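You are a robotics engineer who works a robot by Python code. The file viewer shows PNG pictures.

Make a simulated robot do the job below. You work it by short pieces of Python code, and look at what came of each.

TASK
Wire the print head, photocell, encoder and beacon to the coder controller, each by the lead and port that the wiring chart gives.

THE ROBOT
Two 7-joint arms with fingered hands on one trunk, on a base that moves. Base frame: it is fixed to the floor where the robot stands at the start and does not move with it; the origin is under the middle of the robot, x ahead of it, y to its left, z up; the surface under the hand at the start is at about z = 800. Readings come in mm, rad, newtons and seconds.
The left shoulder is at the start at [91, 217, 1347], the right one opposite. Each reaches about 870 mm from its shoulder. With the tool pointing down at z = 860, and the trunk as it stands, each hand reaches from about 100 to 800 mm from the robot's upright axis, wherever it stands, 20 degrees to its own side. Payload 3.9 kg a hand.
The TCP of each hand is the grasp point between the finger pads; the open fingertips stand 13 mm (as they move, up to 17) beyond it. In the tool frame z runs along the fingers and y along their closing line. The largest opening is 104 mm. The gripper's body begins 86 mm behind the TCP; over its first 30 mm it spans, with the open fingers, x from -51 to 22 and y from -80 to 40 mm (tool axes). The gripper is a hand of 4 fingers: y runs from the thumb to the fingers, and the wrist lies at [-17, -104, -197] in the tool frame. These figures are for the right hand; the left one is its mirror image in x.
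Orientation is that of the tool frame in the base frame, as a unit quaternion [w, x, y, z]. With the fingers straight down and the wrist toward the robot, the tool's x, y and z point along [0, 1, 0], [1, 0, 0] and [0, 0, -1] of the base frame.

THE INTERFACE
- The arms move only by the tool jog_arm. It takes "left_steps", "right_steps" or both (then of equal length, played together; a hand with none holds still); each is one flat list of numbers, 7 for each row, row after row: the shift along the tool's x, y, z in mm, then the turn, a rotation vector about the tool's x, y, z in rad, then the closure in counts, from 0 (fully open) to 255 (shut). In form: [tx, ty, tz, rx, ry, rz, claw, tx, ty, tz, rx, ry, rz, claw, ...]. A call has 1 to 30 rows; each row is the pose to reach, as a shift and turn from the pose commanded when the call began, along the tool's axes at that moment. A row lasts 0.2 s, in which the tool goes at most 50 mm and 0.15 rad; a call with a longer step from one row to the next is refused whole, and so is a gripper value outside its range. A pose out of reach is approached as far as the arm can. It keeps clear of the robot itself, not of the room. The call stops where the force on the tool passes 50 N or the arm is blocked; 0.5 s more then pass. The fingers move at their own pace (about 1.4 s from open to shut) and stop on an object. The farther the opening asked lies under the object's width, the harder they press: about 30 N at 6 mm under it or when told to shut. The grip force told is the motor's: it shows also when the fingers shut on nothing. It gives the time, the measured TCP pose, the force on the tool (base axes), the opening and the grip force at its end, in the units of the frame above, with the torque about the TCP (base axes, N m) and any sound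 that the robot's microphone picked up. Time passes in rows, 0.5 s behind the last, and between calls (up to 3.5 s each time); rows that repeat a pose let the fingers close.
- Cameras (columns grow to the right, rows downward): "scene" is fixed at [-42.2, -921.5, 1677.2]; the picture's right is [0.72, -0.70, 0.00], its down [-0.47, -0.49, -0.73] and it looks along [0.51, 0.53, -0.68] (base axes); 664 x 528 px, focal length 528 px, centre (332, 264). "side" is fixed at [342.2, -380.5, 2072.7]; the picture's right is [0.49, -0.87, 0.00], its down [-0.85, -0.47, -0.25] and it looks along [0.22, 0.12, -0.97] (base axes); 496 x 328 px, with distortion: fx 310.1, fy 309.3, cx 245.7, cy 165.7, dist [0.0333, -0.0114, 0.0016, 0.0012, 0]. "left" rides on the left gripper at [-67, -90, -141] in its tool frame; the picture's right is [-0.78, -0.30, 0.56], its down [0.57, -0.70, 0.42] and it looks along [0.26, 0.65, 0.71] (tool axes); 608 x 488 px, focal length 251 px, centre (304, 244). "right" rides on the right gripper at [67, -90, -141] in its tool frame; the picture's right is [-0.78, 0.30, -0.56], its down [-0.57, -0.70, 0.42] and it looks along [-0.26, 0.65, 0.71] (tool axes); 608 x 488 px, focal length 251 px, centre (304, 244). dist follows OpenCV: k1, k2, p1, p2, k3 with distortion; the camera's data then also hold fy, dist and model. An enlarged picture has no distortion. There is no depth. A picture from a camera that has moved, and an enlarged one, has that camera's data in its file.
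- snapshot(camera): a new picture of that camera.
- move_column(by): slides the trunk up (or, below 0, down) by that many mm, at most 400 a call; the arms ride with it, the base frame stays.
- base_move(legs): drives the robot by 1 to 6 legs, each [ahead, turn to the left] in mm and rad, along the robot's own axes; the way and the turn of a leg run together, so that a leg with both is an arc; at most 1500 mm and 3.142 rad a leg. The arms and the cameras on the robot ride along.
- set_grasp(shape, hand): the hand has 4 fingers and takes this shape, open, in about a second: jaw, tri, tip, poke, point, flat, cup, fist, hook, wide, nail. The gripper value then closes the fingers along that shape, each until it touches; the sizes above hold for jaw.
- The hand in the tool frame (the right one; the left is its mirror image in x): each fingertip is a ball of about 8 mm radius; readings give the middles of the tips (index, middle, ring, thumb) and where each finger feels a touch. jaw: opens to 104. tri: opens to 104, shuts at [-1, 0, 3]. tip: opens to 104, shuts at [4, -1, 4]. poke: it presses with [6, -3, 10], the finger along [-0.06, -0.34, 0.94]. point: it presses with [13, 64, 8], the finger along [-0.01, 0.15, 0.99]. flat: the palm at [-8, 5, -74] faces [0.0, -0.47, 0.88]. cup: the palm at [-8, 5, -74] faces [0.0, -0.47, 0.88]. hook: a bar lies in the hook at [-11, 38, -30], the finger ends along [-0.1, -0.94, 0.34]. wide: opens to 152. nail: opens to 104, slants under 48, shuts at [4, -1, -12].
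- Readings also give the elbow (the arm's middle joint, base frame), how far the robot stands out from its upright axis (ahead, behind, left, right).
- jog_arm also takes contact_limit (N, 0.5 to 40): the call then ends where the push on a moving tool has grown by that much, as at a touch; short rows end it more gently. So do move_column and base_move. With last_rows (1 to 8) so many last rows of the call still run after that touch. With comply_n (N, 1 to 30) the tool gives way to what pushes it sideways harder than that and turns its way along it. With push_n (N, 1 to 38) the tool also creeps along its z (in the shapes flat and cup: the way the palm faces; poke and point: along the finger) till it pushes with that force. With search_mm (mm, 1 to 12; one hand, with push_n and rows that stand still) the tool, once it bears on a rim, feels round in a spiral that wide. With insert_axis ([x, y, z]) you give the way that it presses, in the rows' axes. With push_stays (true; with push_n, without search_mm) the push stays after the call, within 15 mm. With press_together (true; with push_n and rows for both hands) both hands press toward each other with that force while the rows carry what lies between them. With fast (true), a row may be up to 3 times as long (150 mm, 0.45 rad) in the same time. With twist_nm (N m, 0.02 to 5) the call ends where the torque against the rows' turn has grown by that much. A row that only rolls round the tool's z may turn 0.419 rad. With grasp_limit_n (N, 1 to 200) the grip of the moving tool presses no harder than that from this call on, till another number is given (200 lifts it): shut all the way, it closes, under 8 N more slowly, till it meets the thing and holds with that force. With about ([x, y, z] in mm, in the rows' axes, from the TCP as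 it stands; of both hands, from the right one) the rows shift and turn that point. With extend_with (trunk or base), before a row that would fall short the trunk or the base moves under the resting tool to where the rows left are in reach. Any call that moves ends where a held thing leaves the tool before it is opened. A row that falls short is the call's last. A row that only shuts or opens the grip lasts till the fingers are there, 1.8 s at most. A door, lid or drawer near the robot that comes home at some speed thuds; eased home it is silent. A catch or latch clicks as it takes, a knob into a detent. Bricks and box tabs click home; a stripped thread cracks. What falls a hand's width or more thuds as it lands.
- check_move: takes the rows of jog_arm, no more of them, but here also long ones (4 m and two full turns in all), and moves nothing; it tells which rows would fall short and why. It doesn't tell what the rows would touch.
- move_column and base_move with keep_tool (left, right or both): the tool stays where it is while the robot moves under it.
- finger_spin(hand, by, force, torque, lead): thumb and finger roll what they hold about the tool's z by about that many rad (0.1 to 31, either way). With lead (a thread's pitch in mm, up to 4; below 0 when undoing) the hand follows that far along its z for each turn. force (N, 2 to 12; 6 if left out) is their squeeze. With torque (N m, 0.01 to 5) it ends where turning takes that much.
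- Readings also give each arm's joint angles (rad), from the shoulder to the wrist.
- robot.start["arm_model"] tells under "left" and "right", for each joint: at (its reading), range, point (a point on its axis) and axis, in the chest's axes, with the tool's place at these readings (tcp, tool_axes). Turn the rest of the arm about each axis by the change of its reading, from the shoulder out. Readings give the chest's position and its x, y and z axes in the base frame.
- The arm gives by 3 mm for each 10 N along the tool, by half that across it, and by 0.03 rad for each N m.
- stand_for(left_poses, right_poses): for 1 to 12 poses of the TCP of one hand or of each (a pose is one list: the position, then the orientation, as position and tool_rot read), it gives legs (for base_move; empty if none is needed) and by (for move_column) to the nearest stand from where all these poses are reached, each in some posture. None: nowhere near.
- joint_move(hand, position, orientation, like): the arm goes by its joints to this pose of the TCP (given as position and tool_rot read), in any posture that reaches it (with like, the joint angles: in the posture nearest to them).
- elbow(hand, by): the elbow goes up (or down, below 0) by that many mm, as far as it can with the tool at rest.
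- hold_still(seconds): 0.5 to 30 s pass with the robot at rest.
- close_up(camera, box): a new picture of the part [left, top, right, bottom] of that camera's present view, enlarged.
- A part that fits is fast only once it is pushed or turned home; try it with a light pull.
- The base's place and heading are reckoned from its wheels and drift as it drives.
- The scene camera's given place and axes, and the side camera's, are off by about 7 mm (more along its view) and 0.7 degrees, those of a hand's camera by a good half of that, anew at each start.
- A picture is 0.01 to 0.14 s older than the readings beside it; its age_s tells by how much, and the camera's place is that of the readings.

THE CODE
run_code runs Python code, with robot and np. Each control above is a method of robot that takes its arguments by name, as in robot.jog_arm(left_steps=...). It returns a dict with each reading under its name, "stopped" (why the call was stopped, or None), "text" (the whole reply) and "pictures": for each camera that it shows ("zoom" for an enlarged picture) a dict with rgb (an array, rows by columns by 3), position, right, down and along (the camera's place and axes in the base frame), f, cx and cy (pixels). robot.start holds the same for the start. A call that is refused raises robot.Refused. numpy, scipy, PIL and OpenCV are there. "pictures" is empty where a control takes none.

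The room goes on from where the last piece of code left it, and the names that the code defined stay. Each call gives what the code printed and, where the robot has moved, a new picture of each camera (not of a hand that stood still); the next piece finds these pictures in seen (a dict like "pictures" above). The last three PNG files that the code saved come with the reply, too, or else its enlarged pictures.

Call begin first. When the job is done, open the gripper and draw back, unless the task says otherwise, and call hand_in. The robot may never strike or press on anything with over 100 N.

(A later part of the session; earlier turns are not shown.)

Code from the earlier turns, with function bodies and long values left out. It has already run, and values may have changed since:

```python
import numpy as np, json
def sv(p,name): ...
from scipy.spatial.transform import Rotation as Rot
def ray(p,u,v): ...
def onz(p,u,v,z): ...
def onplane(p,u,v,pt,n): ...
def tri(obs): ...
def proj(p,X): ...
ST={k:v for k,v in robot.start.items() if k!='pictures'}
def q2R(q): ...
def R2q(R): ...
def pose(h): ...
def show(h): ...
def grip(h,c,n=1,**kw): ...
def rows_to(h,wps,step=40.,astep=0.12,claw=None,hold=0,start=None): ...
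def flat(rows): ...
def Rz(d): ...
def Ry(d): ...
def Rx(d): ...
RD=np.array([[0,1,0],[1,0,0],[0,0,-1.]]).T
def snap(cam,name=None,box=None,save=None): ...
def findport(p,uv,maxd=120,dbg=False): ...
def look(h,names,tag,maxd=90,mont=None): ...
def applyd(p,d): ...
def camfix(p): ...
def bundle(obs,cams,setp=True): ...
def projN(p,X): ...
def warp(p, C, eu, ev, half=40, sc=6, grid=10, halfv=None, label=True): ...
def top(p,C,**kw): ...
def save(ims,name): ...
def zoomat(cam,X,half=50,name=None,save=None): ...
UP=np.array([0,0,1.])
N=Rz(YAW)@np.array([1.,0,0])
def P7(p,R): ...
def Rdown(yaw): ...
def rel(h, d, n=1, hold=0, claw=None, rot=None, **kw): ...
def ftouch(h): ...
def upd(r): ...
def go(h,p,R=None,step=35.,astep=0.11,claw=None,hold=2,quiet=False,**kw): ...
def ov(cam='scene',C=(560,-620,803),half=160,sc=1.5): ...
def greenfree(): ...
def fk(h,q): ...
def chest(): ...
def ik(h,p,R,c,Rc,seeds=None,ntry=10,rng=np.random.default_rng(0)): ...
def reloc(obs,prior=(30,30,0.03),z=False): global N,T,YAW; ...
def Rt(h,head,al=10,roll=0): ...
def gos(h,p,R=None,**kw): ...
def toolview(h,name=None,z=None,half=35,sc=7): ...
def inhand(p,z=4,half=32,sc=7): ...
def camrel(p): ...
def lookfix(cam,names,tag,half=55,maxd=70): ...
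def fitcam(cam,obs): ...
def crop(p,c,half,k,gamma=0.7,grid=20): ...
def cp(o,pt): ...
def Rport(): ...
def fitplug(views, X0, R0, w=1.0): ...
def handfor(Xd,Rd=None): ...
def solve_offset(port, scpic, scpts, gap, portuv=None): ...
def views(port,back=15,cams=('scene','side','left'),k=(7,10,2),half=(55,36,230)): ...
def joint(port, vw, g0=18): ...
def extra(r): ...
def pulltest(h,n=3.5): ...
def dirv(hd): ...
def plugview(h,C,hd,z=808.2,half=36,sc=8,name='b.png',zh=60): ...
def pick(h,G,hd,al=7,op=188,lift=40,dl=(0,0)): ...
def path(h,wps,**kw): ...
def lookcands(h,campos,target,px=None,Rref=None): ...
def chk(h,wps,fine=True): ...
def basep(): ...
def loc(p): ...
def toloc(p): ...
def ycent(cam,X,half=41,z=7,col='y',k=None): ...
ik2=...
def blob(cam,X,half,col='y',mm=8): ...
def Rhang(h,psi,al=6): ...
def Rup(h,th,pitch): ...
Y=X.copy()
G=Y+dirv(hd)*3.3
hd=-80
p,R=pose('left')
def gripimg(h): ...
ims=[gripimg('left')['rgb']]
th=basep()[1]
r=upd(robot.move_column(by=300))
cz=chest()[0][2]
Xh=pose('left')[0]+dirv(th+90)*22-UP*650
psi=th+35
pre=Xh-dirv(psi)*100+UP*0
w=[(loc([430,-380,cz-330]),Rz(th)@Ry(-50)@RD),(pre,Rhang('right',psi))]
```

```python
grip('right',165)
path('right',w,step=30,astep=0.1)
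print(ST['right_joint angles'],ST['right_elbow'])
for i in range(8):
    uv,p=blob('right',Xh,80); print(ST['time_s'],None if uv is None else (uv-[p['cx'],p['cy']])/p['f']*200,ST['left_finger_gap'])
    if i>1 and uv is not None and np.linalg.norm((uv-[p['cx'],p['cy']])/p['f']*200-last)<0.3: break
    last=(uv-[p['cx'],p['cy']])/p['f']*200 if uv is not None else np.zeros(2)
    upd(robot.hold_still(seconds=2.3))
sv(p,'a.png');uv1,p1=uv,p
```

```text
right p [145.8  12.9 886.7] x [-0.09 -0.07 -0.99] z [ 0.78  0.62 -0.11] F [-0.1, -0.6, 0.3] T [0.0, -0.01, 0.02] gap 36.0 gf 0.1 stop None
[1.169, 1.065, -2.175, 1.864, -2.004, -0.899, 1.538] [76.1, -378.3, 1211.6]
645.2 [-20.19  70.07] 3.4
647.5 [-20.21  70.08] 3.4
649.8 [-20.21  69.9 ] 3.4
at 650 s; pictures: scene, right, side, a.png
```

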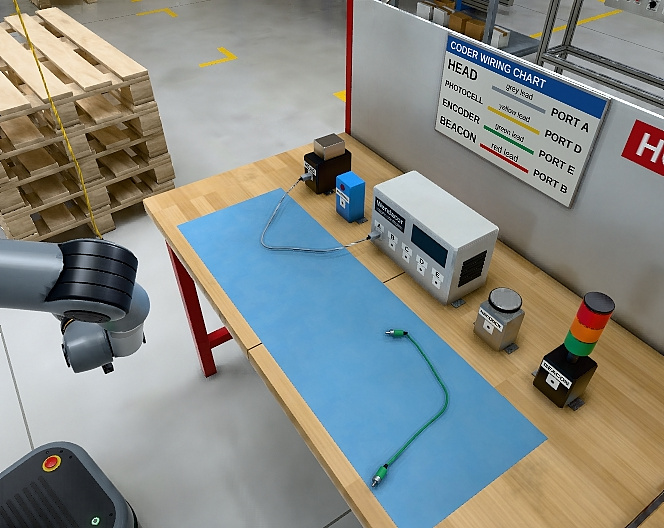

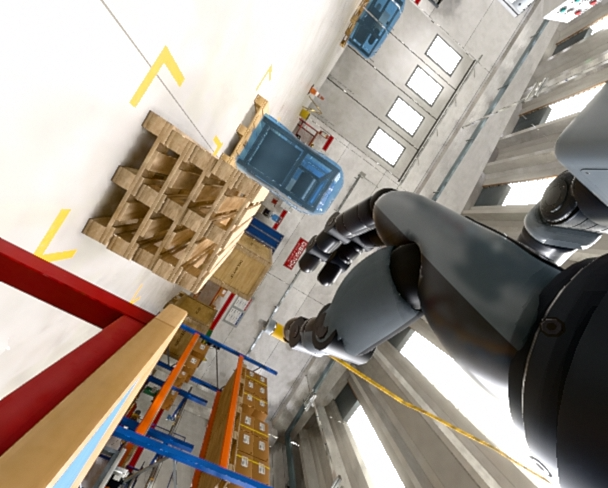

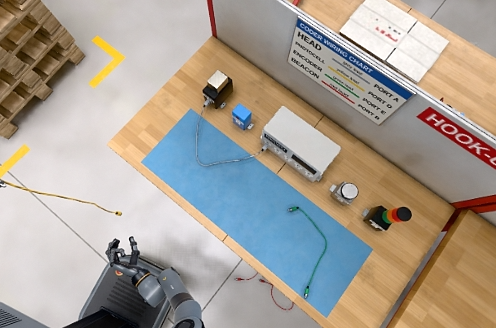

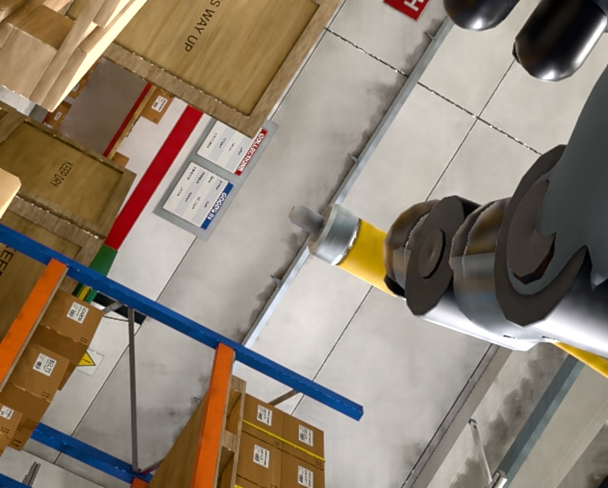

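```python
p,R=pose('right')
rel('right',-R[:,1]*70+UP*15+R[:,2]*20,3,hold=3)
uv2,p2=blob('right',Xh,60); sv(p2,'a.png'); print(uv2)
ps=zoomat('side',Xh,41,None,'b.png')
```

```text
right p [204.9 -30.7 899.8] x [-0.08 -0.07 -0.99] z [ 0.78  0.62 -0.11] F [-0.7, -0.1, 0.0] T [0.01, -0.02, 0.0] gap 36.0 gf 0.0 stop None
    right_mean force: [0.14, -0.79, -0.08]
None
at 651 s; pictures: scene, right, side, a.png, b.png
```

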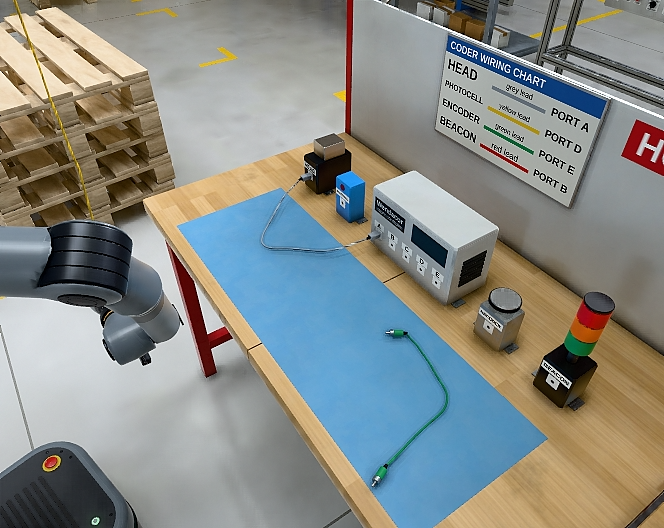

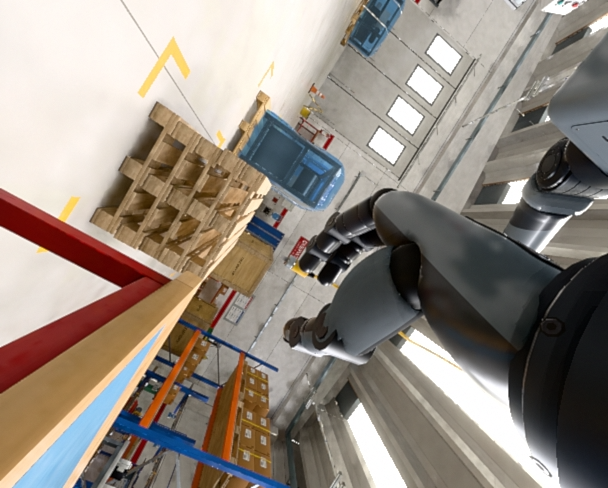

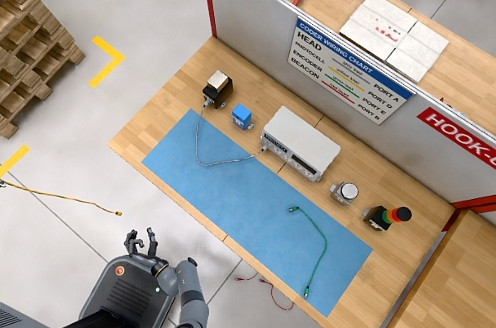

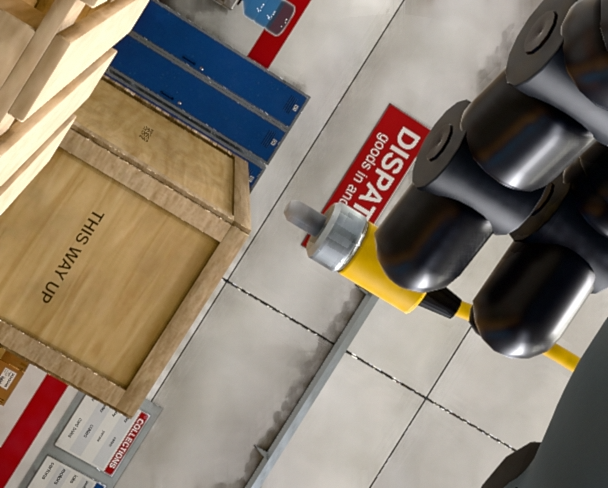

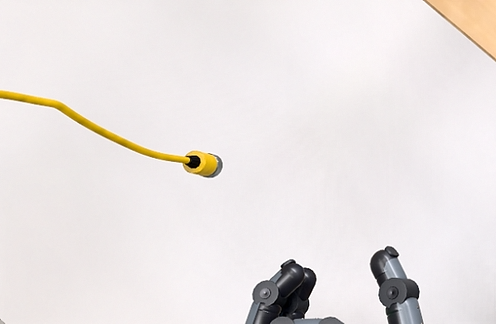

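```python
Xt,e=tri([(camfix(p1),299,214),(camfix(p2),297,211)]);print(Xt,e)
Rg=Rhang('right',psi)
C=Xt+UP*22.0            # axis point level with the TCP
tp=C-Rg@np.array([0,0,2.8])
go('right',tp-dirv(psi)*45,Rg,step=20,hold=1)
go('right',tp,Rg,step=10,hold=4)
print('err in tool',Rg.T@(pose('right')[0]-tp),ST['right_fingertips'])
a=gripimg('right');sv(a,'a.png')
ps=zoomat('side',C,41)
p,R=pose('right')
save([warp(ps,C,R[:,1],R[:,2],half=50,sc=6,grid=10)],'b.png')
```

```text
[222.    80.27 882.56] [0.05 0.05]
right p [184.7  52.8 904.1] x [-0.08 -0.06 -0.99] z [ 0.78  0.62 -0.1 ] F [0.5, 0.0, -1.1] T [-0.01, -0.01, 0.03] gap 36.0 gf 0.0 stop None
right p [219.8  75.8 904.7] x [-0.08 -0.06 -0.99] z [ 0.78  0.62 -0.1 ] F [0.2, -0.4, -0.1] T [0.0, -0.01, 0.0] gap 36.0 gf 0.1 stop None
err in tool [ 0.33 -2.12 -1.7 ] [[9.0, 24.7, 4.4], [-10.7, 25.7, 4.6], [-30.3, -6.0, -54.4], [0.1, -27.3, 3.1]]
at 655 s; pictures: scene, right, side, a.png, b.png
```

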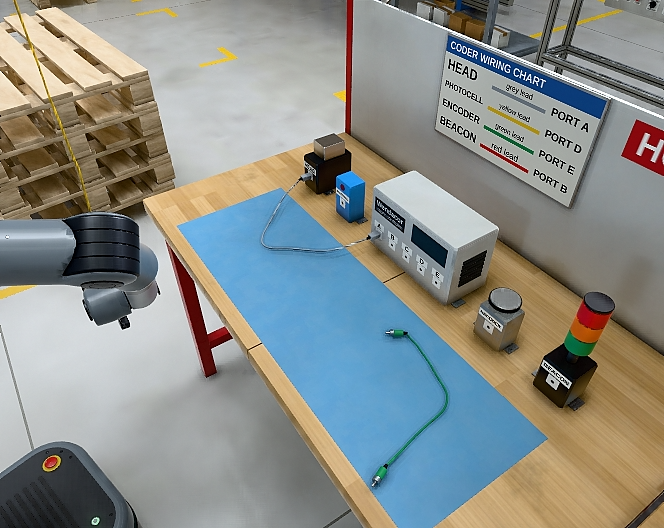

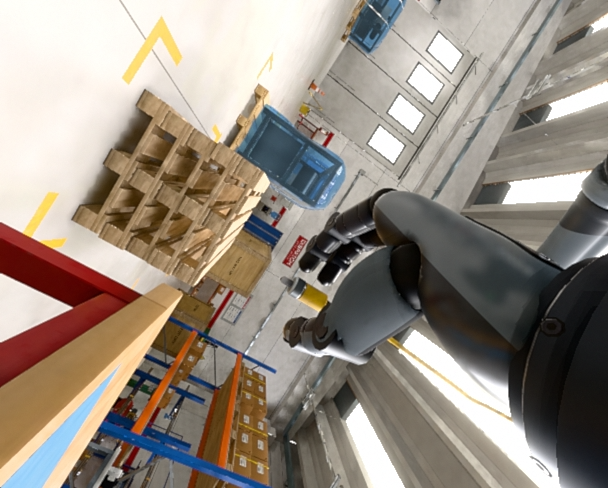

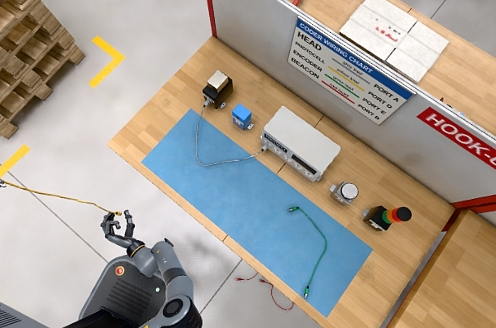

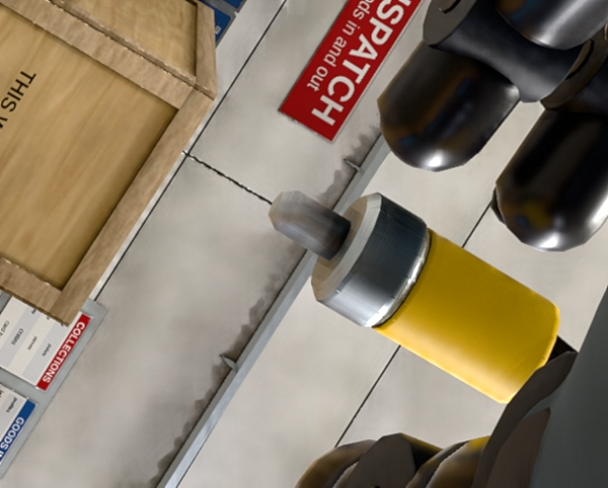

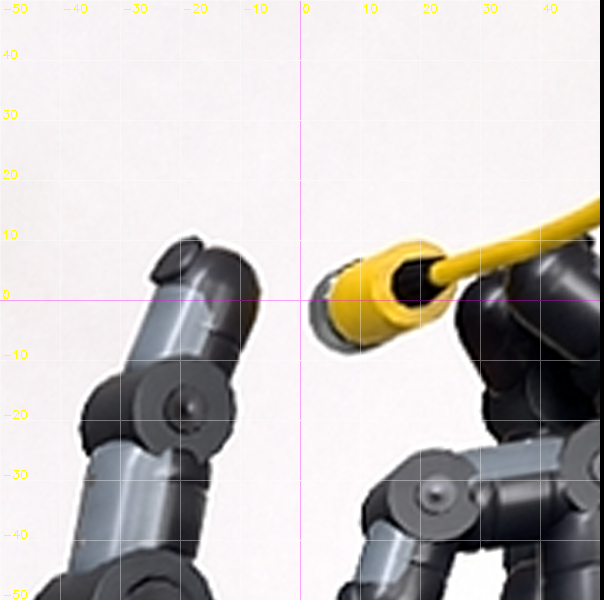

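```python
def intool(pic,uv,y=0):
    ph,R=pic['hand'];X=onplane(camfix(pic),*uv,ph+R[:,1]*y,R[:,1]);return R.T@(X-ph)
print('collar front',intool(a,(343,246),2),'tip',intool(a,(291,214),2),'rear',intool(a,(533,352),2))
f=intool(a,(343,246),2)[0]
rel('right',R[:,1]*2.3+R[:,2]*0.4-UP*np.clip(f-14.5,-3,3),2,hold=2)
grip('right',205,1,grasp_limit_n=15)
r=grip('right',255,3,grasp_limit_n=15); show('right'); print(r['right_fingertips'],ftouch('right'))
# slacken the cable
rel('right',UP*60-dirv(psi)*20,5,hold=3); print(ST['right_fingertips'],ST['left_finger_gap'],ftouch('left'))
save([gripimg('right')['rgb'],gripimg('left')['rgb']],'a.png')
```

```text
collar front [15.73  2.    4.68] tip [23.16  2.    5.24] rear [-10.9    2.     0.51]
right p [218.3  79.3 903.9] x [-0.08 -0.06 -0.99] z [ 0.78  0.62 -0.1 ] F [0.0, 0.3, -0.4] T [0.08, -0.04, 0.0] gap 36.0 gf 0.0 stop None
    right_mean force: [-0.11, 0.64, -0.18]
right p [218.7  78.8 902.5] x [-0.08 -0.06 -0.99] z [ 0.78  0.62 -0.1 ] F [0.1, -0.4, -0.8] T [-0.03, 0.02, 0.02] gap 8.5 gf 15.0 stop None
[[7.8, 12.1, 3.7], [-11.0, 12.0, 4.2], [-30.4, -6.2, -61.4], [0.1, -11.7, 3.6]] [[8.1, 7.1, 4.7], [-11.6, 5.9, 5.2], None, [-0.8, -6.9, 4.1]]
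right p [204.2  67.6 964.7] x [-0.08 -0.06 -0.99] z [ 0.78  0.62 -0.1 ] F [0.1, -0.4, -0.4] T [-0.02, 0.01, 0.0] gap 8.5 gf 14.8 stop None
    right_mean force: [-0.69, 0.01, 0.07]
    right_touch: [[7.4, 7.3, 5.2], [-11.1, 6.0, 6.0], -, [-1.0, -7.6, 4.3]]
[[7.8, 12.1, 3.7], [-11.0, 12.0, 4.2], [-29.8, -4.6, -62.7], [0.1, -11.7, 3.6]] 3.4 [[-7.0, 2.0, 6.6], [12.6, 2.2, 7.7], None, [-0.1, -10.7, 6.0]]
at 660 s; pictures: scene, right, side, a.png
```

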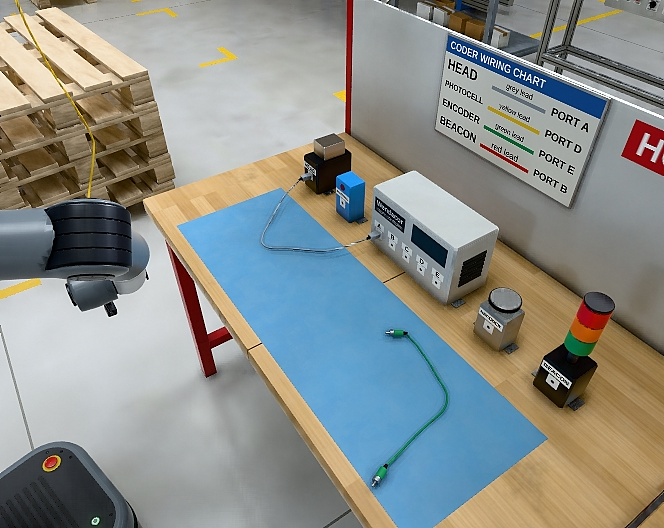

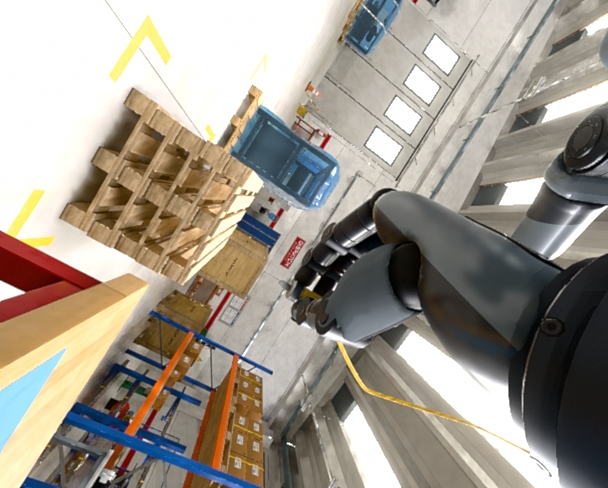

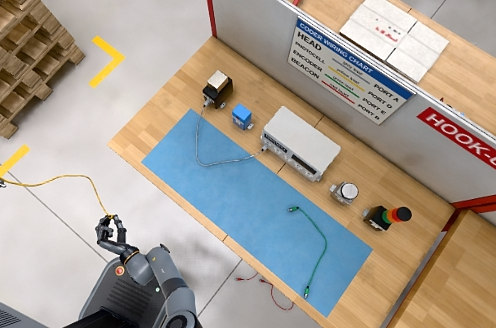

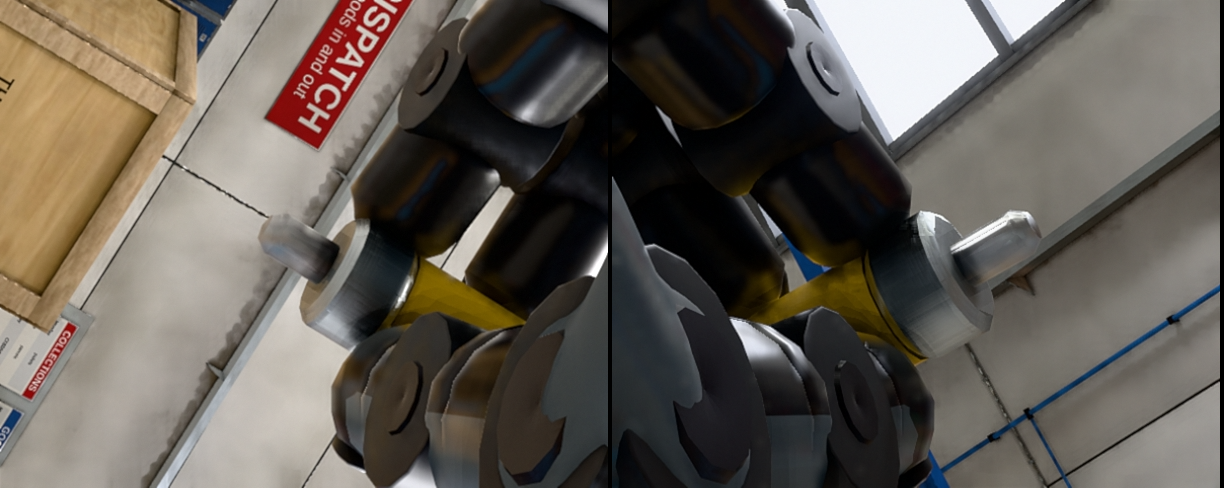

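```python
import inspect
print(ST.keys())
show('left');show('right')
snap('scene','a.png');snap('left','b.png');snap('right','c.png')
```

```text
dict_keys(['stopped', 'text', 'time_s', 'left_position', 'left_tool_rot', 'left_contact_force', 'left_wrist_torque', 'left_finger_gap', 'left_grip_force', 'left_shape', 'left_fingertips', 'left_joint angles', 'left_elbow', 'right_position', 'right_tool_rot', 'right_contact_force', 'right_wrist_torque', 'right_finger_gap', 'right_grip_force', 'right_shape', 'right_fingertips', 'right_joint angles', 'right_elbow', 'trunk travel left (down, up)', 'robot x, y, heading', 'stands out', 'chest position', 'chest axes', 'arm_model', 'left_mean force', 'right_mean force', "left joints allow a turn about the tool's z of", "right joints allow a turn about the tool's z of", 'stopped in row 8 (right hand)', 'stopped in row 10 (right hand)', 'stopped in row 9 (right hand)', 'stopped in row 7 (right hand)', 'right hand out of reach, approached as far as the arm can', 'stopped in row 13 (left hand)', 'stopped in row 11 (left hand)', 'heard', 'stopped in row 16 (left hand)', 'stopped in row 3 (left hand)', 'stopped in row 5 (left hand)', 'stopped in row 12 (left hand)', 'stopped in row 20 (left hand)', 'stopped in row 8 (left hand)', 'left hand out of reach, approached as far as the arm can', 'stopped in row 6 (left hand)', 'stopped in row 14 (left hand)', 'left_touch', 'right_touch'])
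left p [ 226.2   54.8 1538.3] x [-0.06  1.    0.01] z [ 0.95  0.06 -0.31] F [-0.3, -0.4, -0.3] T [-0.02, 0.0, -0.02] gap 3.4 gf 7.8 stop None
right p [204.2  67.6 964.7] x [-0.08 -0.06 -0.99] z [ 0.78  0.62 -0.1 ] F [0.1, -0.4, -0.4] T [-0.02, 0.01, 0.0] gap 8.5 gf 14.8 stop None
at 661 s; pictures: none, as the robot has not moved
```

```python
snap('scene',save='a.png');snap('left',save='b.png');snap('right',save='c.png')
print(ST['text'])
```

```text
time_s: 660.1
left_position: [226.2, 54.8, 1538.3]
left_tool_rot: [0.402, 0.555, 0.588, 0.43]
left_contact_force: [-0.3, -0.4, -0.3]
left_mean force: [0.02, -0.14, -0.2]
left_wrist_torque: [-0.02, 0.0, -0.02]
left_finger_gap: 3.4
left_grip_force: 7.8
left_shape: tri
left_fingertips: [[-7.3, 6.9, 3.5], [10.2, 7.7, 3.9], [30.5, -4.0, -65.4], [0.8, -17.1, 3.6]]
left_touch: [[-7.0, 2.0, 6.6], [12.6, 2.2, 7.7], -, [-0.1, -10.7, 6.0]]
left_joint angles: [2.011, 1.044, -0.82, 2.128, -2.618, 1.682, -1.909]
left_elbow: [21.1, 396.3, 1440.0]
right_position: [204.2, 67.6, 964.7]
right_tool_rot: [0.632, -0.247, 0.7, 0.223]
right_contact_force: [0.1, -0.4, -0.4]
right_mean force: [-0.69, 0.01, 0.07]
right_wrist_torque: [-0.02, 0.01, 0.0]
right_finger_gap: 8.5
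right_grip_force: 14.8
right_shape: tri
right_fingertips: [[7.8, 12.1, 3.7], [-11.0, 12.0, 4.2], [-29.8, -4.6, -62.7], [0.1, -11.7, 3.6]]
right_touch: [[7.4, 7.3, 5.2], [-11.1, 6.0, 6.0], -, [-1.0, -7.6, 4.3]]
right_joint angles: [1.363, 1.065, -2.079, 1.929, -1.899, -0.742, 1.644]
right_elbow: [95.8, -359.7, 1256.0]
right joints allow a turn about the tool's z of: [2.443, -0.524]
trunk travel left (down, up): [-701.0, 239.0]
robot x, y, heading: [-241.9, 26.3, 0.062]
stands out: [486.0, 242.0, 424.0, 490.0]
chest position: [-241.2, 27.6, 1246.7]
chest axes: [[0.9978, 0.066, -0.0004], [-0.066, 0.9978, 0.0], [0.0004, 0.0, 1.0]]
at 661 s; pictures: a.png, b.png, c.png
```

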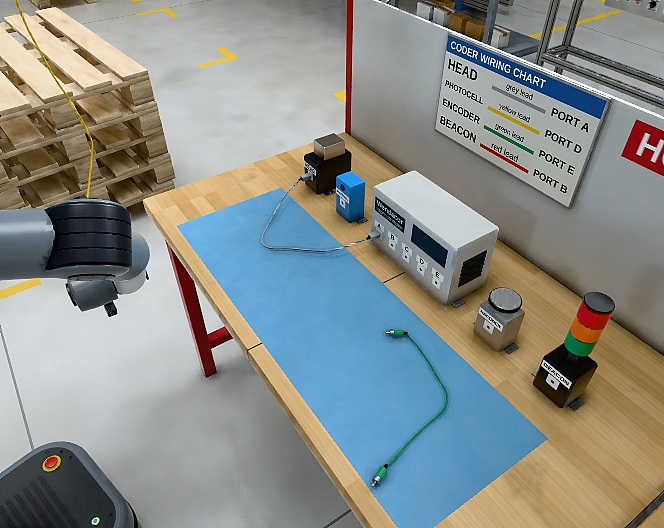

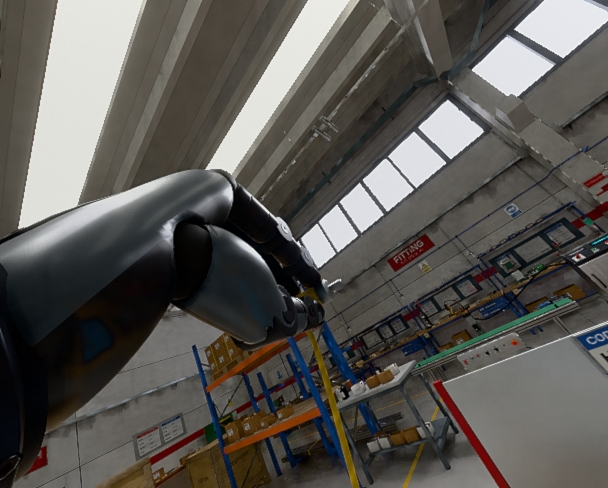

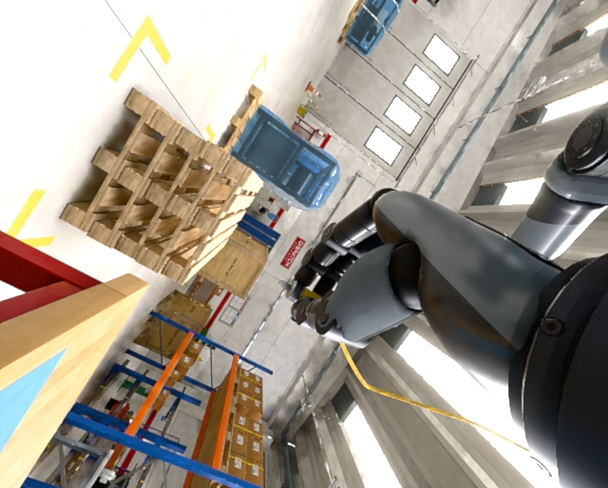

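```python
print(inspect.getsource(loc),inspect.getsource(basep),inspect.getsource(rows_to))
hd=np.degrees(ST['robot x, y, heading'][2])
L1=(loc([468,250,1400]),Rt('left',hd-50,6,65))
L2=(loc([470,170,1170]),Rt('left',hd,6,50))
R1=(loc([460,-120,1060]),None)
pr,Rr=pose('right');Rf=Rt('right',hd,6,30)
Rm=Rr@Rot.from_rotvec(0.5*Rot.from_matrix(Rr.T@Rf).as_rotvec()).as_matrix()
R1=(loc([460,-120,1060]),Rm);R2=(loc([470,-221,1100]),Rf)
print(L1[0],L2[0],R1[0],R2[0])
print(chk('left',[L1,L2]));print(chk('right',[R1,R2]))
```

```text
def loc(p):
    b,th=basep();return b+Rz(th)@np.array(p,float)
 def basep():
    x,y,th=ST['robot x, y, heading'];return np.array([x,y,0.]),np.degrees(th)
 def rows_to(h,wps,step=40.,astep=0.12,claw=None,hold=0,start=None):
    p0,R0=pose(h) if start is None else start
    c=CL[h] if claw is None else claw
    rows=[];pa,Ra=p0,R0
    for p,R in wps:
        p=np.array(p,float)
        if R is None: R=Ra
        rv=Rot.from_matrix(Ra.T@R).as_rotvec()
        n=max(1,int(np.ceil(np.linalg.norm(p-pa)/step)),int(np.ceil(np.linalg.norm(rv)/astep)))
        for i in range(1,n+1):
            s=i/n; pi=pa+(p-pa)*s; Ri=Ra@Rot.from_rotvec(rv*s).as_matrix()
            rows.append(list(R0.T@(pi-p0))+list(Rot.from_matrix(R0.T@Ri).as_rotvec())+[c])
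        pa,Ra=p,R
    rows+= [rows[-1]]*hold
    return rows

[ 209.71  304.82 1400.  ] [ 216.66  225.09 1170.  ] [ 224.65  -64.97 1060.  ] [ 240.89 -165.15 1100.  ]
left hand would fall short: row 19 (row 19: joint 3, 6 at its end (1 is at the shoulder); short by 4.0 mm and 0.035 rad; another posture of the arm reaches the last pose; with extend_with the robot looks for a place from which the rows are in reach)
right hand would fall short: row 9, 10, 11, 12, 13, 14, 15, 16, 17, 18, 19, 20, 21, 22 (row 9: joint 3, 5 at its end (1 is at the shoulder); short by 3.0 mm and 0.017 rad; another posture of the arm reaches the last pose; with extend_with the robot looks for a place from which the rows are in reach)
at 661 s; pictures: scene, side
```

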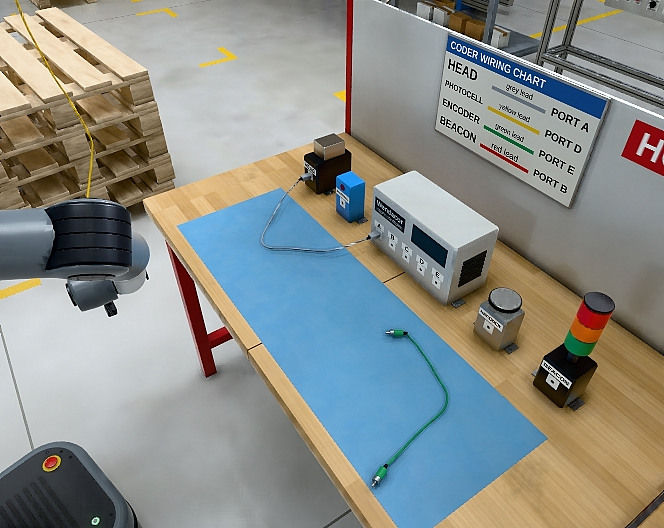

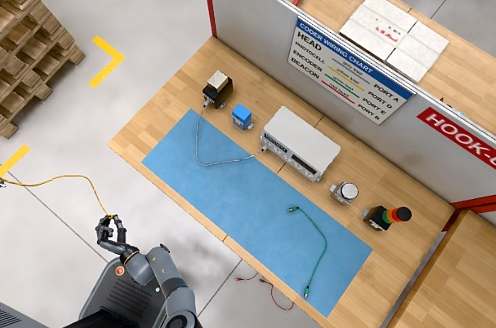

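```python
np.set_printoptions(precision=2,suppress=True,linewidth=170)
for h,pl,rolls in(('right',[470,-221,1100],(0,30,60)),('right',[605,-221,870],(0,30,60)),('left',[470,170,1170],(30,50,70)),('left',[605,91,870],(30,50))):
    for ro in rolls:
        o=ik2(h,loc(pl),Rt(h,hd,6,ro),ntry=14)
        seenq=[]
        print(h,pl,ro)
        for c_,q,m,e in o:
            if all(np.abs(q-s).max()>0.5 for s in seenq):
                seenq.append(q);print('   ',round(c_,2),q,round(m,2),toloc(e-[0,0,1000]).round())
            if len(seenq)>3:break
```

```text
right [470, -221, 1100] 0
    0.05 [ 2.22  1.16 -2.14  1.96 -1.48  1.62 -0.56] 0.39 [ 263. -372. 1446.]
    1.9 [ 2.38  1.13 -2.25  2.33  1.75 -1.52  2.91] 0.09 [ 247. -357. 1473.]
    4.07 [-1.    2.57  1.17  2.2   1.69 -1.71  2.85] 0.0 [ 235. -384. 1413.]
    6.8 [-1.15  2.57  1.3   1.82 -1.59  1.77 -0.64] 0.0 [ 246. -389. 1392.]
right [470, -221, 1100] 30
    0.0 [ 2.04  1.59 -1.99  2.01 -1.36  1.37 -0.82] 0.5 [ 191. -459. 1391.]
    0.0 [ 1.57  1.61 -1.45  2.01 -1.44  1.5  -0.79] 0.5 [ 196. -473. 1350.]
    1.01 [ 1.14  1.59 -0.93  2.38  1.67 -1.62  2.7 ] 0.14 [ 191. -485. 1313.]
right [470, -221, 1100] 60
    0.0 [ 0.5   1.72 -0.53  1.93 -1.08  1.24 -1.14] 0.59 [ 133. -503. 1296.]
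    0.0 [ 0.94  1.81 -1.04  1.96 -1.    1.15 -1.2 ] 0.55 [ 132. -497. 1328.]
    0.08 [-0.61  2.06  0.66  2.17  2.25 -1.02  2.21] 0.35 [ 122. -474. 1377.]
    0.25 [ 0.23  1.56 -0.04  2.26  1.91 -1.37  2.41] 0.26 [ 126. -507. 1251.]
right [605, -221, 870] 0
    0.0 [ 1.54  0.69 -1.98  1.2  -1.74  1.38 -0.65] 0.59 [ 369. -302. 1273.]
    0.32 [ 1.15  0.79 -1.52  1.57  0.96 -1.7   2.72] 0.28 [ 337. -353. 1186.]
    0.63 [ 0.5  -0.06 -0.18  1.25 -0.6  -1.82  1.82] 0.19 [ 235. -183. 1005.]
    0.67 [ 0.47 -0.09  0.1   1.51  2.37  1.82 -1.7 ] 0.19 [ 229. -186. 1001.]
right [605, -221, 870] 30
    0.0 [ 1.44  1.01 -1.89  1.3  -1.45  0.99 -0.94] 0.68 [ 327. -386. 1275.]
    0.0 [ 1.04  1.01 -1.25  1.31 -1.83  1.27 -0.96] 0.73 [ 300. -411. 1199.]
    0.0 [ 0.79  0.94 -1.01  1.66  1.03 -1.46  2.47] 0.54 [ 273. -413. 1142.]
    0.57 [ 0.48 -0.04  0.07  1.44 -0.17 -1.82  1.68] 0.19 [ 234. -197. 1003.]
right [605, -221, 870] 60
    0.0 [ 0.9   1.11 -1.29  1.18 -1.16  0.97 -1.48] 1.04 [ 266. -438. 1186.]
    0.0 [ 0.72  1.08 -0.94  1.56  1.58 -1.08  2.12] 0.89 [ 246. -442. 1157.]
    0.0 [ 0.51  0.79 -0.4   1.15 -1.84  1.37 -1.45] 0.64 [ 233. -404. 1082.]
    0.0 [ 1.32  1.12 -2.01  1.25 -0.6   0.73 -1.69] 0.55 [ 299. -420. 1256.]
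left [470, 170, 1170] 30
    0.0 [ 2.24  1.44 -2.    1.94 -1.19  1.46 -0.75] 0.55 [ 207.  432. 1429.]
    0.47 [ 2.5   1.4  -2.15  2.28  2.05 -1.35  2.69] 0.23 [ 186.  417. 1462.]
    0.73 [ 2.01  1.5  -1.62  2.3   1.94 -1.54  2.76] 0.21 [ 208.  447. 1404.]
    0.73 [-0.79  2.38  1.18  2.14  2.06 -1.45  2.66] 0.18 [ 180.  419. 1428.]
left [470, 170, 1170] 50
    0.0 [ 1.35  1.63 -1.11  1.96 -1.16  1.43 -0.84] 0.55 [ 185.  485. 1336.]
    0.48 [ 1.16  1.63 -0.75  2.3   2.   -1.46  2.65] 0.21 [ 178.  490. 1325.]
    13.41 [ 2.65 -0.39  2.57  1.93 -1.82 -1.54  0.86] 0.0 [ 213.   -7. 1418.]
left [470, 170, 1170] 70
    0.0 [ 0.49  1.45 -0.26  1.91 -1.13  1.42 -0.94] 0.59 [ 163.  502. 1234.]
    0.0 [ 0.93  1.75 -0.88  1.97 -0.86  1.18 -1.11] 0.54 [ 143.  500. 1320.]
    0.0 [ 1.93  1.8  -1.98  2.   -0.77  1.08 -1.21] 0.51 [ 137.  489. 1363.]
    0.01 [-0.64  2.12  0.56  1.9  -0.56  1.04 -1.32] 0.44 [ 129.  471. 1385.]
left [605, 91, 870] 30
    0.0 [ 1.11  0.7  -1.21  1.23 -1.95  1.39 -0.76] 0.62 [ 340.  340. 1174.]
    0.07 [ 0.85  0.6  -1.01  1.56  0.89 -1.61  2.61] 0.39 [ 308.  334. 1104.]
    0.64 [ 0.56  0.13 -0.46  1.43  0.23 -1.84  2.2 ] 0.17 [ 254.  231. 1016.]
left [605, 91, 870] 50
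    0.0 [ 1.17  0.88 -1.48  1.25 -1.44  0.97 -0.97] 1.04 [ 326.  378. 1203.]
    0.0 [ 0.84  0.76 -0.91  1.25 -1.85  1.24 -0.99] 0.76 [ 297.  375. 1126.]
    0.0 [ 0.8   0.78 -0.98  1.63  1.16 -1.27  2.52] 0.48 [ 287.  381. 1117.]
    0.08 [ 0.49  0.29 -0.4   1.54  0.62 -1.66  2.21] 0.34 [ 240.  282. 1014.]
at 661 s; pictures: none, as the robot has not moved
```

```python
def sim(h,q1,q0=None,n=8):
    q0=np.array(ST[h+'_joint angles']) if q0 is None else np.array(q0);c,Rc=chest()
    for s in np.linspace(0,1,n+1):
        q=q0+(np.array(q1)-q0)*s;p,R,pts=fk(h,q)
        print(round(s,2),(p+[0,0,c[2]]).round(),'plug',(R[:,0]*(1 if h=='right' else -1)).round(2),'z',R[:,2].round(2),'wrist',(pts[5]+[0,0,c[2]]).round(),'elb',(pts[3]+[0,0,c[2]]).round())
sim('left',[1.35,1.63,-1.11,1.96,-1.16,1.43,-0.84])
print()
sim('right',[0.94,1.81,-1.04,1.96,-1.,1.15,-1.2])
print()
sim('right',[1.57,1.61,-1.45,2.01,-1.44,1.5,-0.79])
```

```text
0.0 [ 468.   -4. 1538.] plug [-0.01 -1.   -0.  ] z [ 0.95 -0.   -0.31] wrist [ 249.   15. 1499.] elb [ 285.  352. 1438.]
0.12 [ 504.   22. 1473.] plug [ 0.02 -0.99  0.11] z [ 0.85 -0.05 -0.53] wrist [ 282.   36. 1486.] elb [ 283.  374. 1420.]
0.25 [ 524.   48. 1408.] plug [ 0.1  -0.96  0.24] z [ 0.7  -0.11 -0.71] wrist [ 311.   60. 1473.] elb [ 277.  395. 1403.]
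0.38 [ 530.   73. 1347.] plug [ 0.24 -0.9   0.36] z [ 0.53 -0.19 -0.83] wrist [ 337.   86. 1459.] elb [ 268.  414. 1387.]
0.5 [ 525.   97. 1293.] plug [ 0.42 -0.79  0.44] z [ 0.36 -0.3  -0.88] wrist [ 361.  114. 1443.] elb [ 255.  432. 1372.]
0.62 [ 514.  117. 1249.] plug [ 0.63 -0.63  0.46] z [ 0.21 -0.43 -0.88] wrist [ 383.  144. 1428.] elb [ 241.  448. 1359.]
0.75 [ 498.  135. 1214.] plug [ 0.82 -0.42  0.4 ] z [ 0.12 -0.56 -0.82] wrist [ 402.  176. 1411.] elb [ 224.  462. 1349.]
0.88 [ 483.  151. 1188.] plug [ 0.95 -0.17  0.27] z [ 0.08 -0.67 -0.74] wrist [ 419.  211. 1393.] elb [ 205.  473. 1341.]
1.0 [ 471.  168. 1170.] plug [0.99 0.08 0.07] z [ 0.11 -0.76 -0.64] wrist [ 433.  249. 1374.] elb [ 185.  483. 1336.]

0.0 [446.  11. 964.] plug [-0.08 -0.06 -0.99] z [ 0.81  0.57 -0.1 ] wrist [ 347. -186. 1001.] elb [ 309. -410. 1258.]
0.12 [499. -18. 969.] plug [ 0.12 -0.31 -0.94] z [ 0.89  0.46 -0.04] wrist [ 369. -191. 1026.] elb [ 290. -429. 1259.]
0.25 [538. -55. 977.] plug [ 0.25 -0.56 -0.79] z [ 0.91  0.42 -0.  ] wrist [ 390. -202. 1055.] elb [ 269. -447. 1262.]
0.38 [562. -93. 988.] plug [ 0.35 -0.74 -0.57] z [ 0.9   0.44 -0.02] wrist [ 408. -220. 1088.] elb [ 247. -463. 1267.]
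0.5 [ 572. -129. 1001.] plug [ 0.46 -0.82 -0.34] z [ 0.85  0.52 -0.09] wrist [ 423. -243. 1122.] elb [ 224. -476. 1275.]
0.62 [ 567. -161. 1017.] plug [ 0.61 -0.78 -0.14] z [ 0.76  0.62 -0.2 ] wrist [ 433. -268. 1160.] elb [ 201. -486. 1285.]
0.75 [ 547. -187. 1038.] plug [ 0.77 -0.64 -0.01] z [ 0.6   0.73 -0.32] wrist [ 438. -294. 1200.] elb [ 177. -494. 1297.]
0.88 [ 514. -207. 1065.] plug [ 0.91 -0.4   0.05] z [ 0.38  0.82 -0.43] wrist [ 437. -319. 1242.] elb [ 153. -498. 1311.]
1.0 [ 468. -223. 1099.] plug [ 0.99 -0.09  0.05] z [ 0.1   0.86 -0.49] wrist [ 431. -339. 1286.] elb [ 130. -499. 1327.]

0.0 [446.  11. 964.] plug [-0.08 -0.06 -0.99] z [ 0.81  0.57 -0.1 ] wrist [ 347. -186. 1001.] elb [ 309. -410. 1258.]
0.12 [490.  -9. 965.] plug [ 0.15 -0.36 -0.92] z [ 0.85  0.52 -0.07] wrist [ 372. -186. 1033.] elb [ 299. -420. 1272.]
0.25 [524. -33. 973.] plug [ 0.32 -0.61 -0.72] z [ 0.85  0.52 -0.06] wrist [ 394. -187. 1069.] elb [ 287. -430. 1286.]
0.38 [547. -62. 986.] plug [ 0.46 -0.77 -0.45] z [ 0.83  0.55 -0.11] wrist [ 412. -191. 1107.] elb [ 275. -439. 1299.]
0.5 [ 558.  -92. 1001.] plug [ 0.58 -0.8  -0.16] z [ 0.77  0.6  -0.22] wrist [ 425. -196. 1148.] elb [ 261. -448. 1311.]
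0.62 [ 556. -124. 1020.] plug [ 0.7  -0.71  0.07] z [ 0.68  0.63 -0.38] wrist [ 435. -203. 1190.] elb [ 246. -456. 1322.]
0.75 [ 540. -157. 1042.] plug [ 0.82 -0.53  0.19] z [ 0.54  0.63 -0.56] wrist [ 439. -212. 1233.] elb [ 229. -463. 1333.]
0.88 [ 511. -190. 1068.] plug [ 0.93 -0.3   0.2 ] z [ 0.35  0.58 -0.73] wrist [ 438. -221. 1277.] elb [ 212. -470. 1342.]
1.0 [ 469. -224. 1100.] plug [ 0.99 -0.06  0.09] z [ 0.11  0.5  -0.86] wrist [ 431. -231. 1320.] elb [ 193. -475. 1350.]
at 661 s; pictures: none, as the robot has not moved
```

```python
def quat(R):
    q=Rot.from_matrix(R).as_quat();return [float(q[3]),float(q[0]),float(q[1]),float(q[2])]
def jm(h,p,R,like=None):
    kw={} if like is None else dict(like=[float(v) for v in like])
    r=upd(robot.joint_move(hand=h,position=[float(v) for v in p],orientation=quat(R),**kw));show(h);print('   q',ST[h+'_joint angles'],extra(r));return r
def fkw(h,q):
    c,Rc=chest();p,R,_=fk(h,q);return c+Rc@p,Rc@R
qL0=np.array(ST['left_joint angles']);qL1=np.array([1.35,1.63,-1.11,1.96,-1.16,1.43,-0.84])
qR0=np.array(ST['right_joint angles']);qR1=np.array([1.2,1.7,-1.2,1.98,-1.2,1.3,-1.0])
q=qL0+(qL1-qL0)*0.3;p,R=fkw('left',q)
r=go('left',loc([490,160,1420]),R,step=25,astep=0.08)
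print(ST['left_joint angles'])
q=qR0+(qR1-qR0)*0.5;p,R=fkw('right',q)
r=jm('right',p,R,q)
print(r['text'])
```

```text
left p [ 237.7  214.4 1419.1] x [-0.21  0.93 -0.29] z [ 0.64 -0.1  -0.77] F [-0.2, -0.1, -0.6] T [0.0, 0.0, 0.04] gap 3.4 gf 8.4 stop None
[1.552, 1.569, -0.539, 2.15, -1.948, 1.504, -1.815]
Traceback (most recent call last):
  File "code111", line 14, in <module>
    r=jm('right',p,R,q)
  File "code111", line 5, in jm
    r=upd(robot.joint_move(hand=h,position=[float(v) for v in p],orientation=quat(R),**kw));show(h);print('   q',ST[h+'_joint angles'],extra(r));return r
          ~~~~~~~~~~~~~~~~^^^^^^^^^^^^^^^^^^^^^^^^^^^^^^^^^^^^^^^^^^^^^^^^^^^^^^^^^^^^^^^^
Refused: it found no way there; nothing moved
at 663 s; pictures: scene, left, side
```

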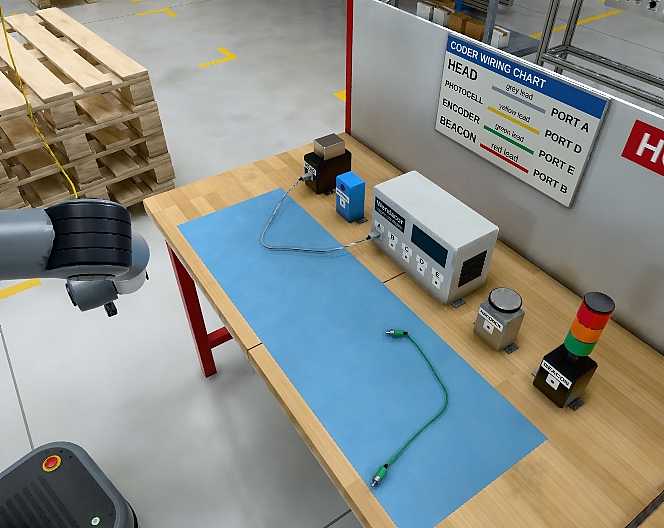

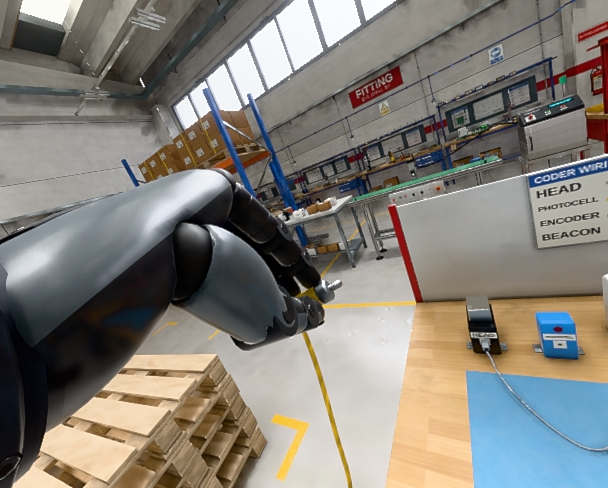

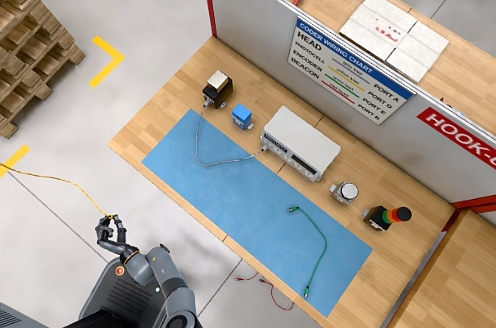

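```python
W=[fkw('right',qR0+(qR1-qR0)*s) for s in np.linspace(0,1,9)[1:]]
print([toloc(w[0]).round().tolist() for w in W])
print(chk('right',W))
for k in (2,3,4,5,6): print(k,chk('right',W[:k])[:150])
```

```text
[[494.0, -9.0, 967.0], [531.0, -37.0, 975.0], [554.0, -68.0, 987.0], [564.0, -98.0, 1000.0], [559.0, -127.0, 1016.0], [541.0, -154.0, 1035.0], [509.0, -179.0, 1059.0], [464.0, -203.0, 1090.0]]
every row is in reach
2 every row is in reach
3 every row is in reach
4 every row is in reach
5 every row is in reach
6 every row is in reach
at 664 s; pictures: scene, side
```

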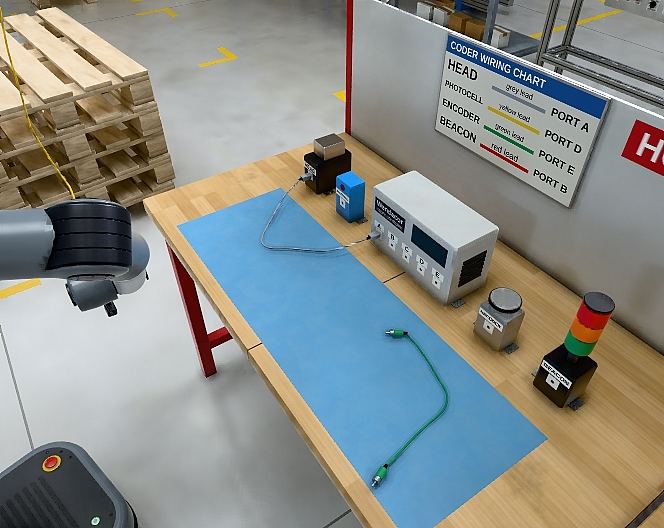

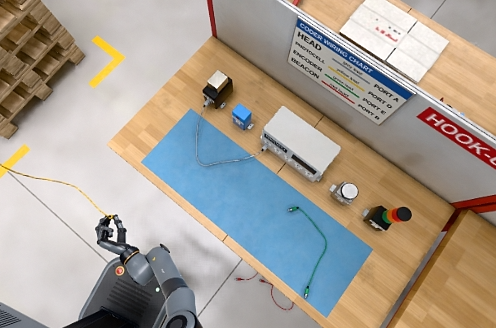

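```python
def gow(h,wps,step=30,astep=0.1,hold=1,**kw):
    rows=rows_to(h,wps,step,astep,None,hold)
    assert len(rows)<=30,len(rows)
    t=robot.check_move(**{h+'_steps':flat(rows)})['text'].split('\n')[0]
    if not t.startswith('every'): raise RuntimeError(t)
    r=upd(robot.jog_arm(**{h+'_steps':flat(rows)},**kw));show(h);print('   q',ST[h+'_joint angles'],extra(r));return r
r=gow('right',W,step=35,astep=0.12)
show('left')
qL0=np.array(ST['left_joint angles'])
WL=[fkw('left',qL0+(qL1-qL0)*s) for s in np.linspace(0,1,6)[1:]]
WL[-1]=(loc([470,130,1120]),Rt('left',hd,6,50))
print([toloc(w[0]).round().tolist() for w in WL])
r=gow('left',WL,step=25,astep=0.09)
```

```text
right p [ 233.  -146.8 1090.1] x [1.   0.01 0.02] z [ 0.01  0.76 -0.65] F [-0.1, 0.3, -0.6] T [0.0, 0.01, 0.03] gap 8.5 gf 15.0 stop None
   q [1.55, 1.717, -1.6, 1.993, -1.161, 1.232, -1.019] ['time_s: 669.5']
left p [ 238.1  214.7 1418.8] x [-0.21  0.93 -0.29] z [ 0.64 -0.1  -0.77] F [0.2, 0.1, -0.8] T [-0.01, 0.01, 0.04] gap 3.4 gf 7.7 stop None
[[497.0, 157.0, 1355.0], [495.0, 157.0, 1299.0], [489.0, 159.0, 1250.0], [480.0, 163.0, 1208.0], [470.0, 130.0, 1120.0]]
left p [ 216.4  185.1 1119.8] x [-0.99 -0.14 -0.07] z [ 0.16 -0.75 -0.64] F [-0.6, -0.8, -0.4] T [0.02, 0.04, -0.01] gap 3.4 gf 8.1 stop None
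   q [1.0, 1.408, -0.775, 1.997, -1.386, 1.478, -0.677] ['time_s: 675.1']
at 675 s; pictures: scene, right, left, side
```

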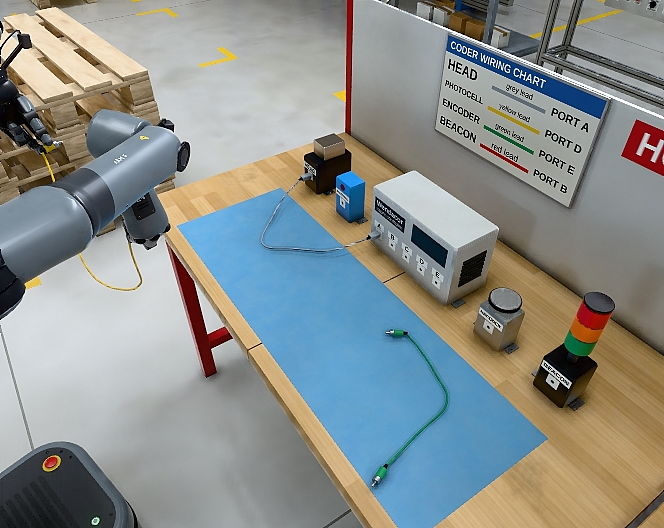

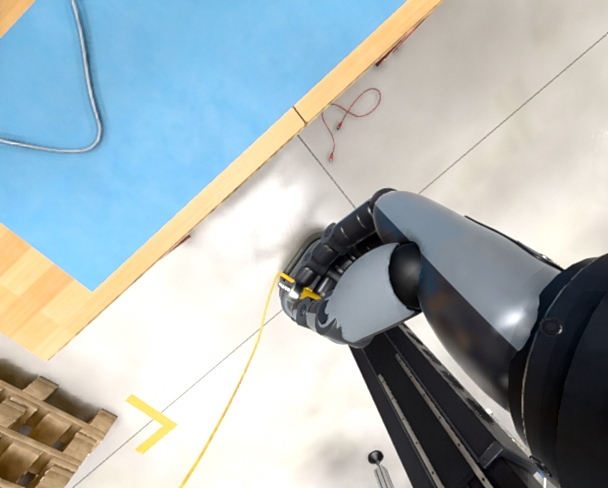

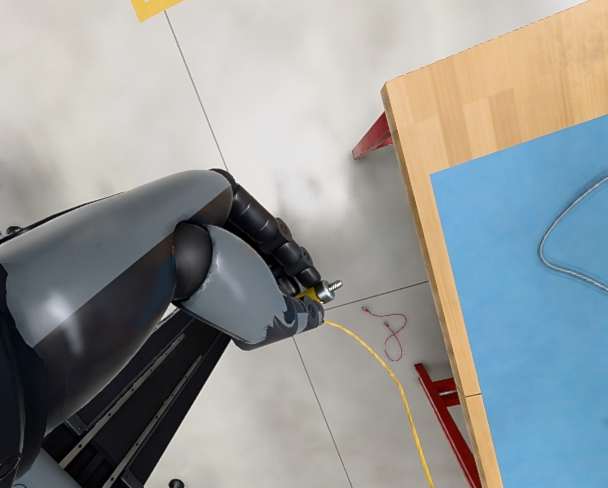

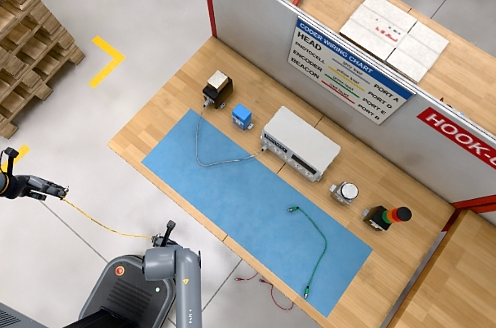

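```python
def drive(x,y,th,back=False,**kw):
    bx,by,bt=ST['robot x, y, heading'];d=np.hypot(x-bx,y-by);a=np.arctan2(y-by,x-bx)
    if back: a=a+np.pi;d=-d
    w=lambda v:float((v+np.pi)%(2*np.pi)-np.pi)
    legs=[[0,w(a-bt)],[float(d),0],[0,w(th-a)]]
    print(legs)
    r=upd(robot.base_move(legs=legs,**kw));print(ST['robot x, y, heading'],r['stopped'],extra(r));show('left');show('right');return r
r=drive(140,-80,-0.176)
print(ST['chest position'])
```

```text
[[0, -0.3334734716759673], [396.41808737745555, 0], [0, 0.09547347167596731]]
[133.1, -69.5, -0.167] None ['time_s: 680.2']
left p [ 617.1  -19.3 1119.7] x [-0.99  0.09 -0.07] z [-0.02 -0.77 -0.64] F [-0.5, 0.0, -0.1] T [-0.01, -0.03, 0.01] gap 3.4 gf 8.1 stop None
right p [ 555.1 -347.2 1089.4] x [ 0.97 -0.22  0.02] z [ 0.18  0.74 -0.65] F [0.1, 0.2, 0.7] T [-0.02, 0.01, 0.01] gap 8.0 gf 14.5 stop None
[133.4, -67.7, 1248.2]
at 680 s; pictures: scene, right, left, side
```

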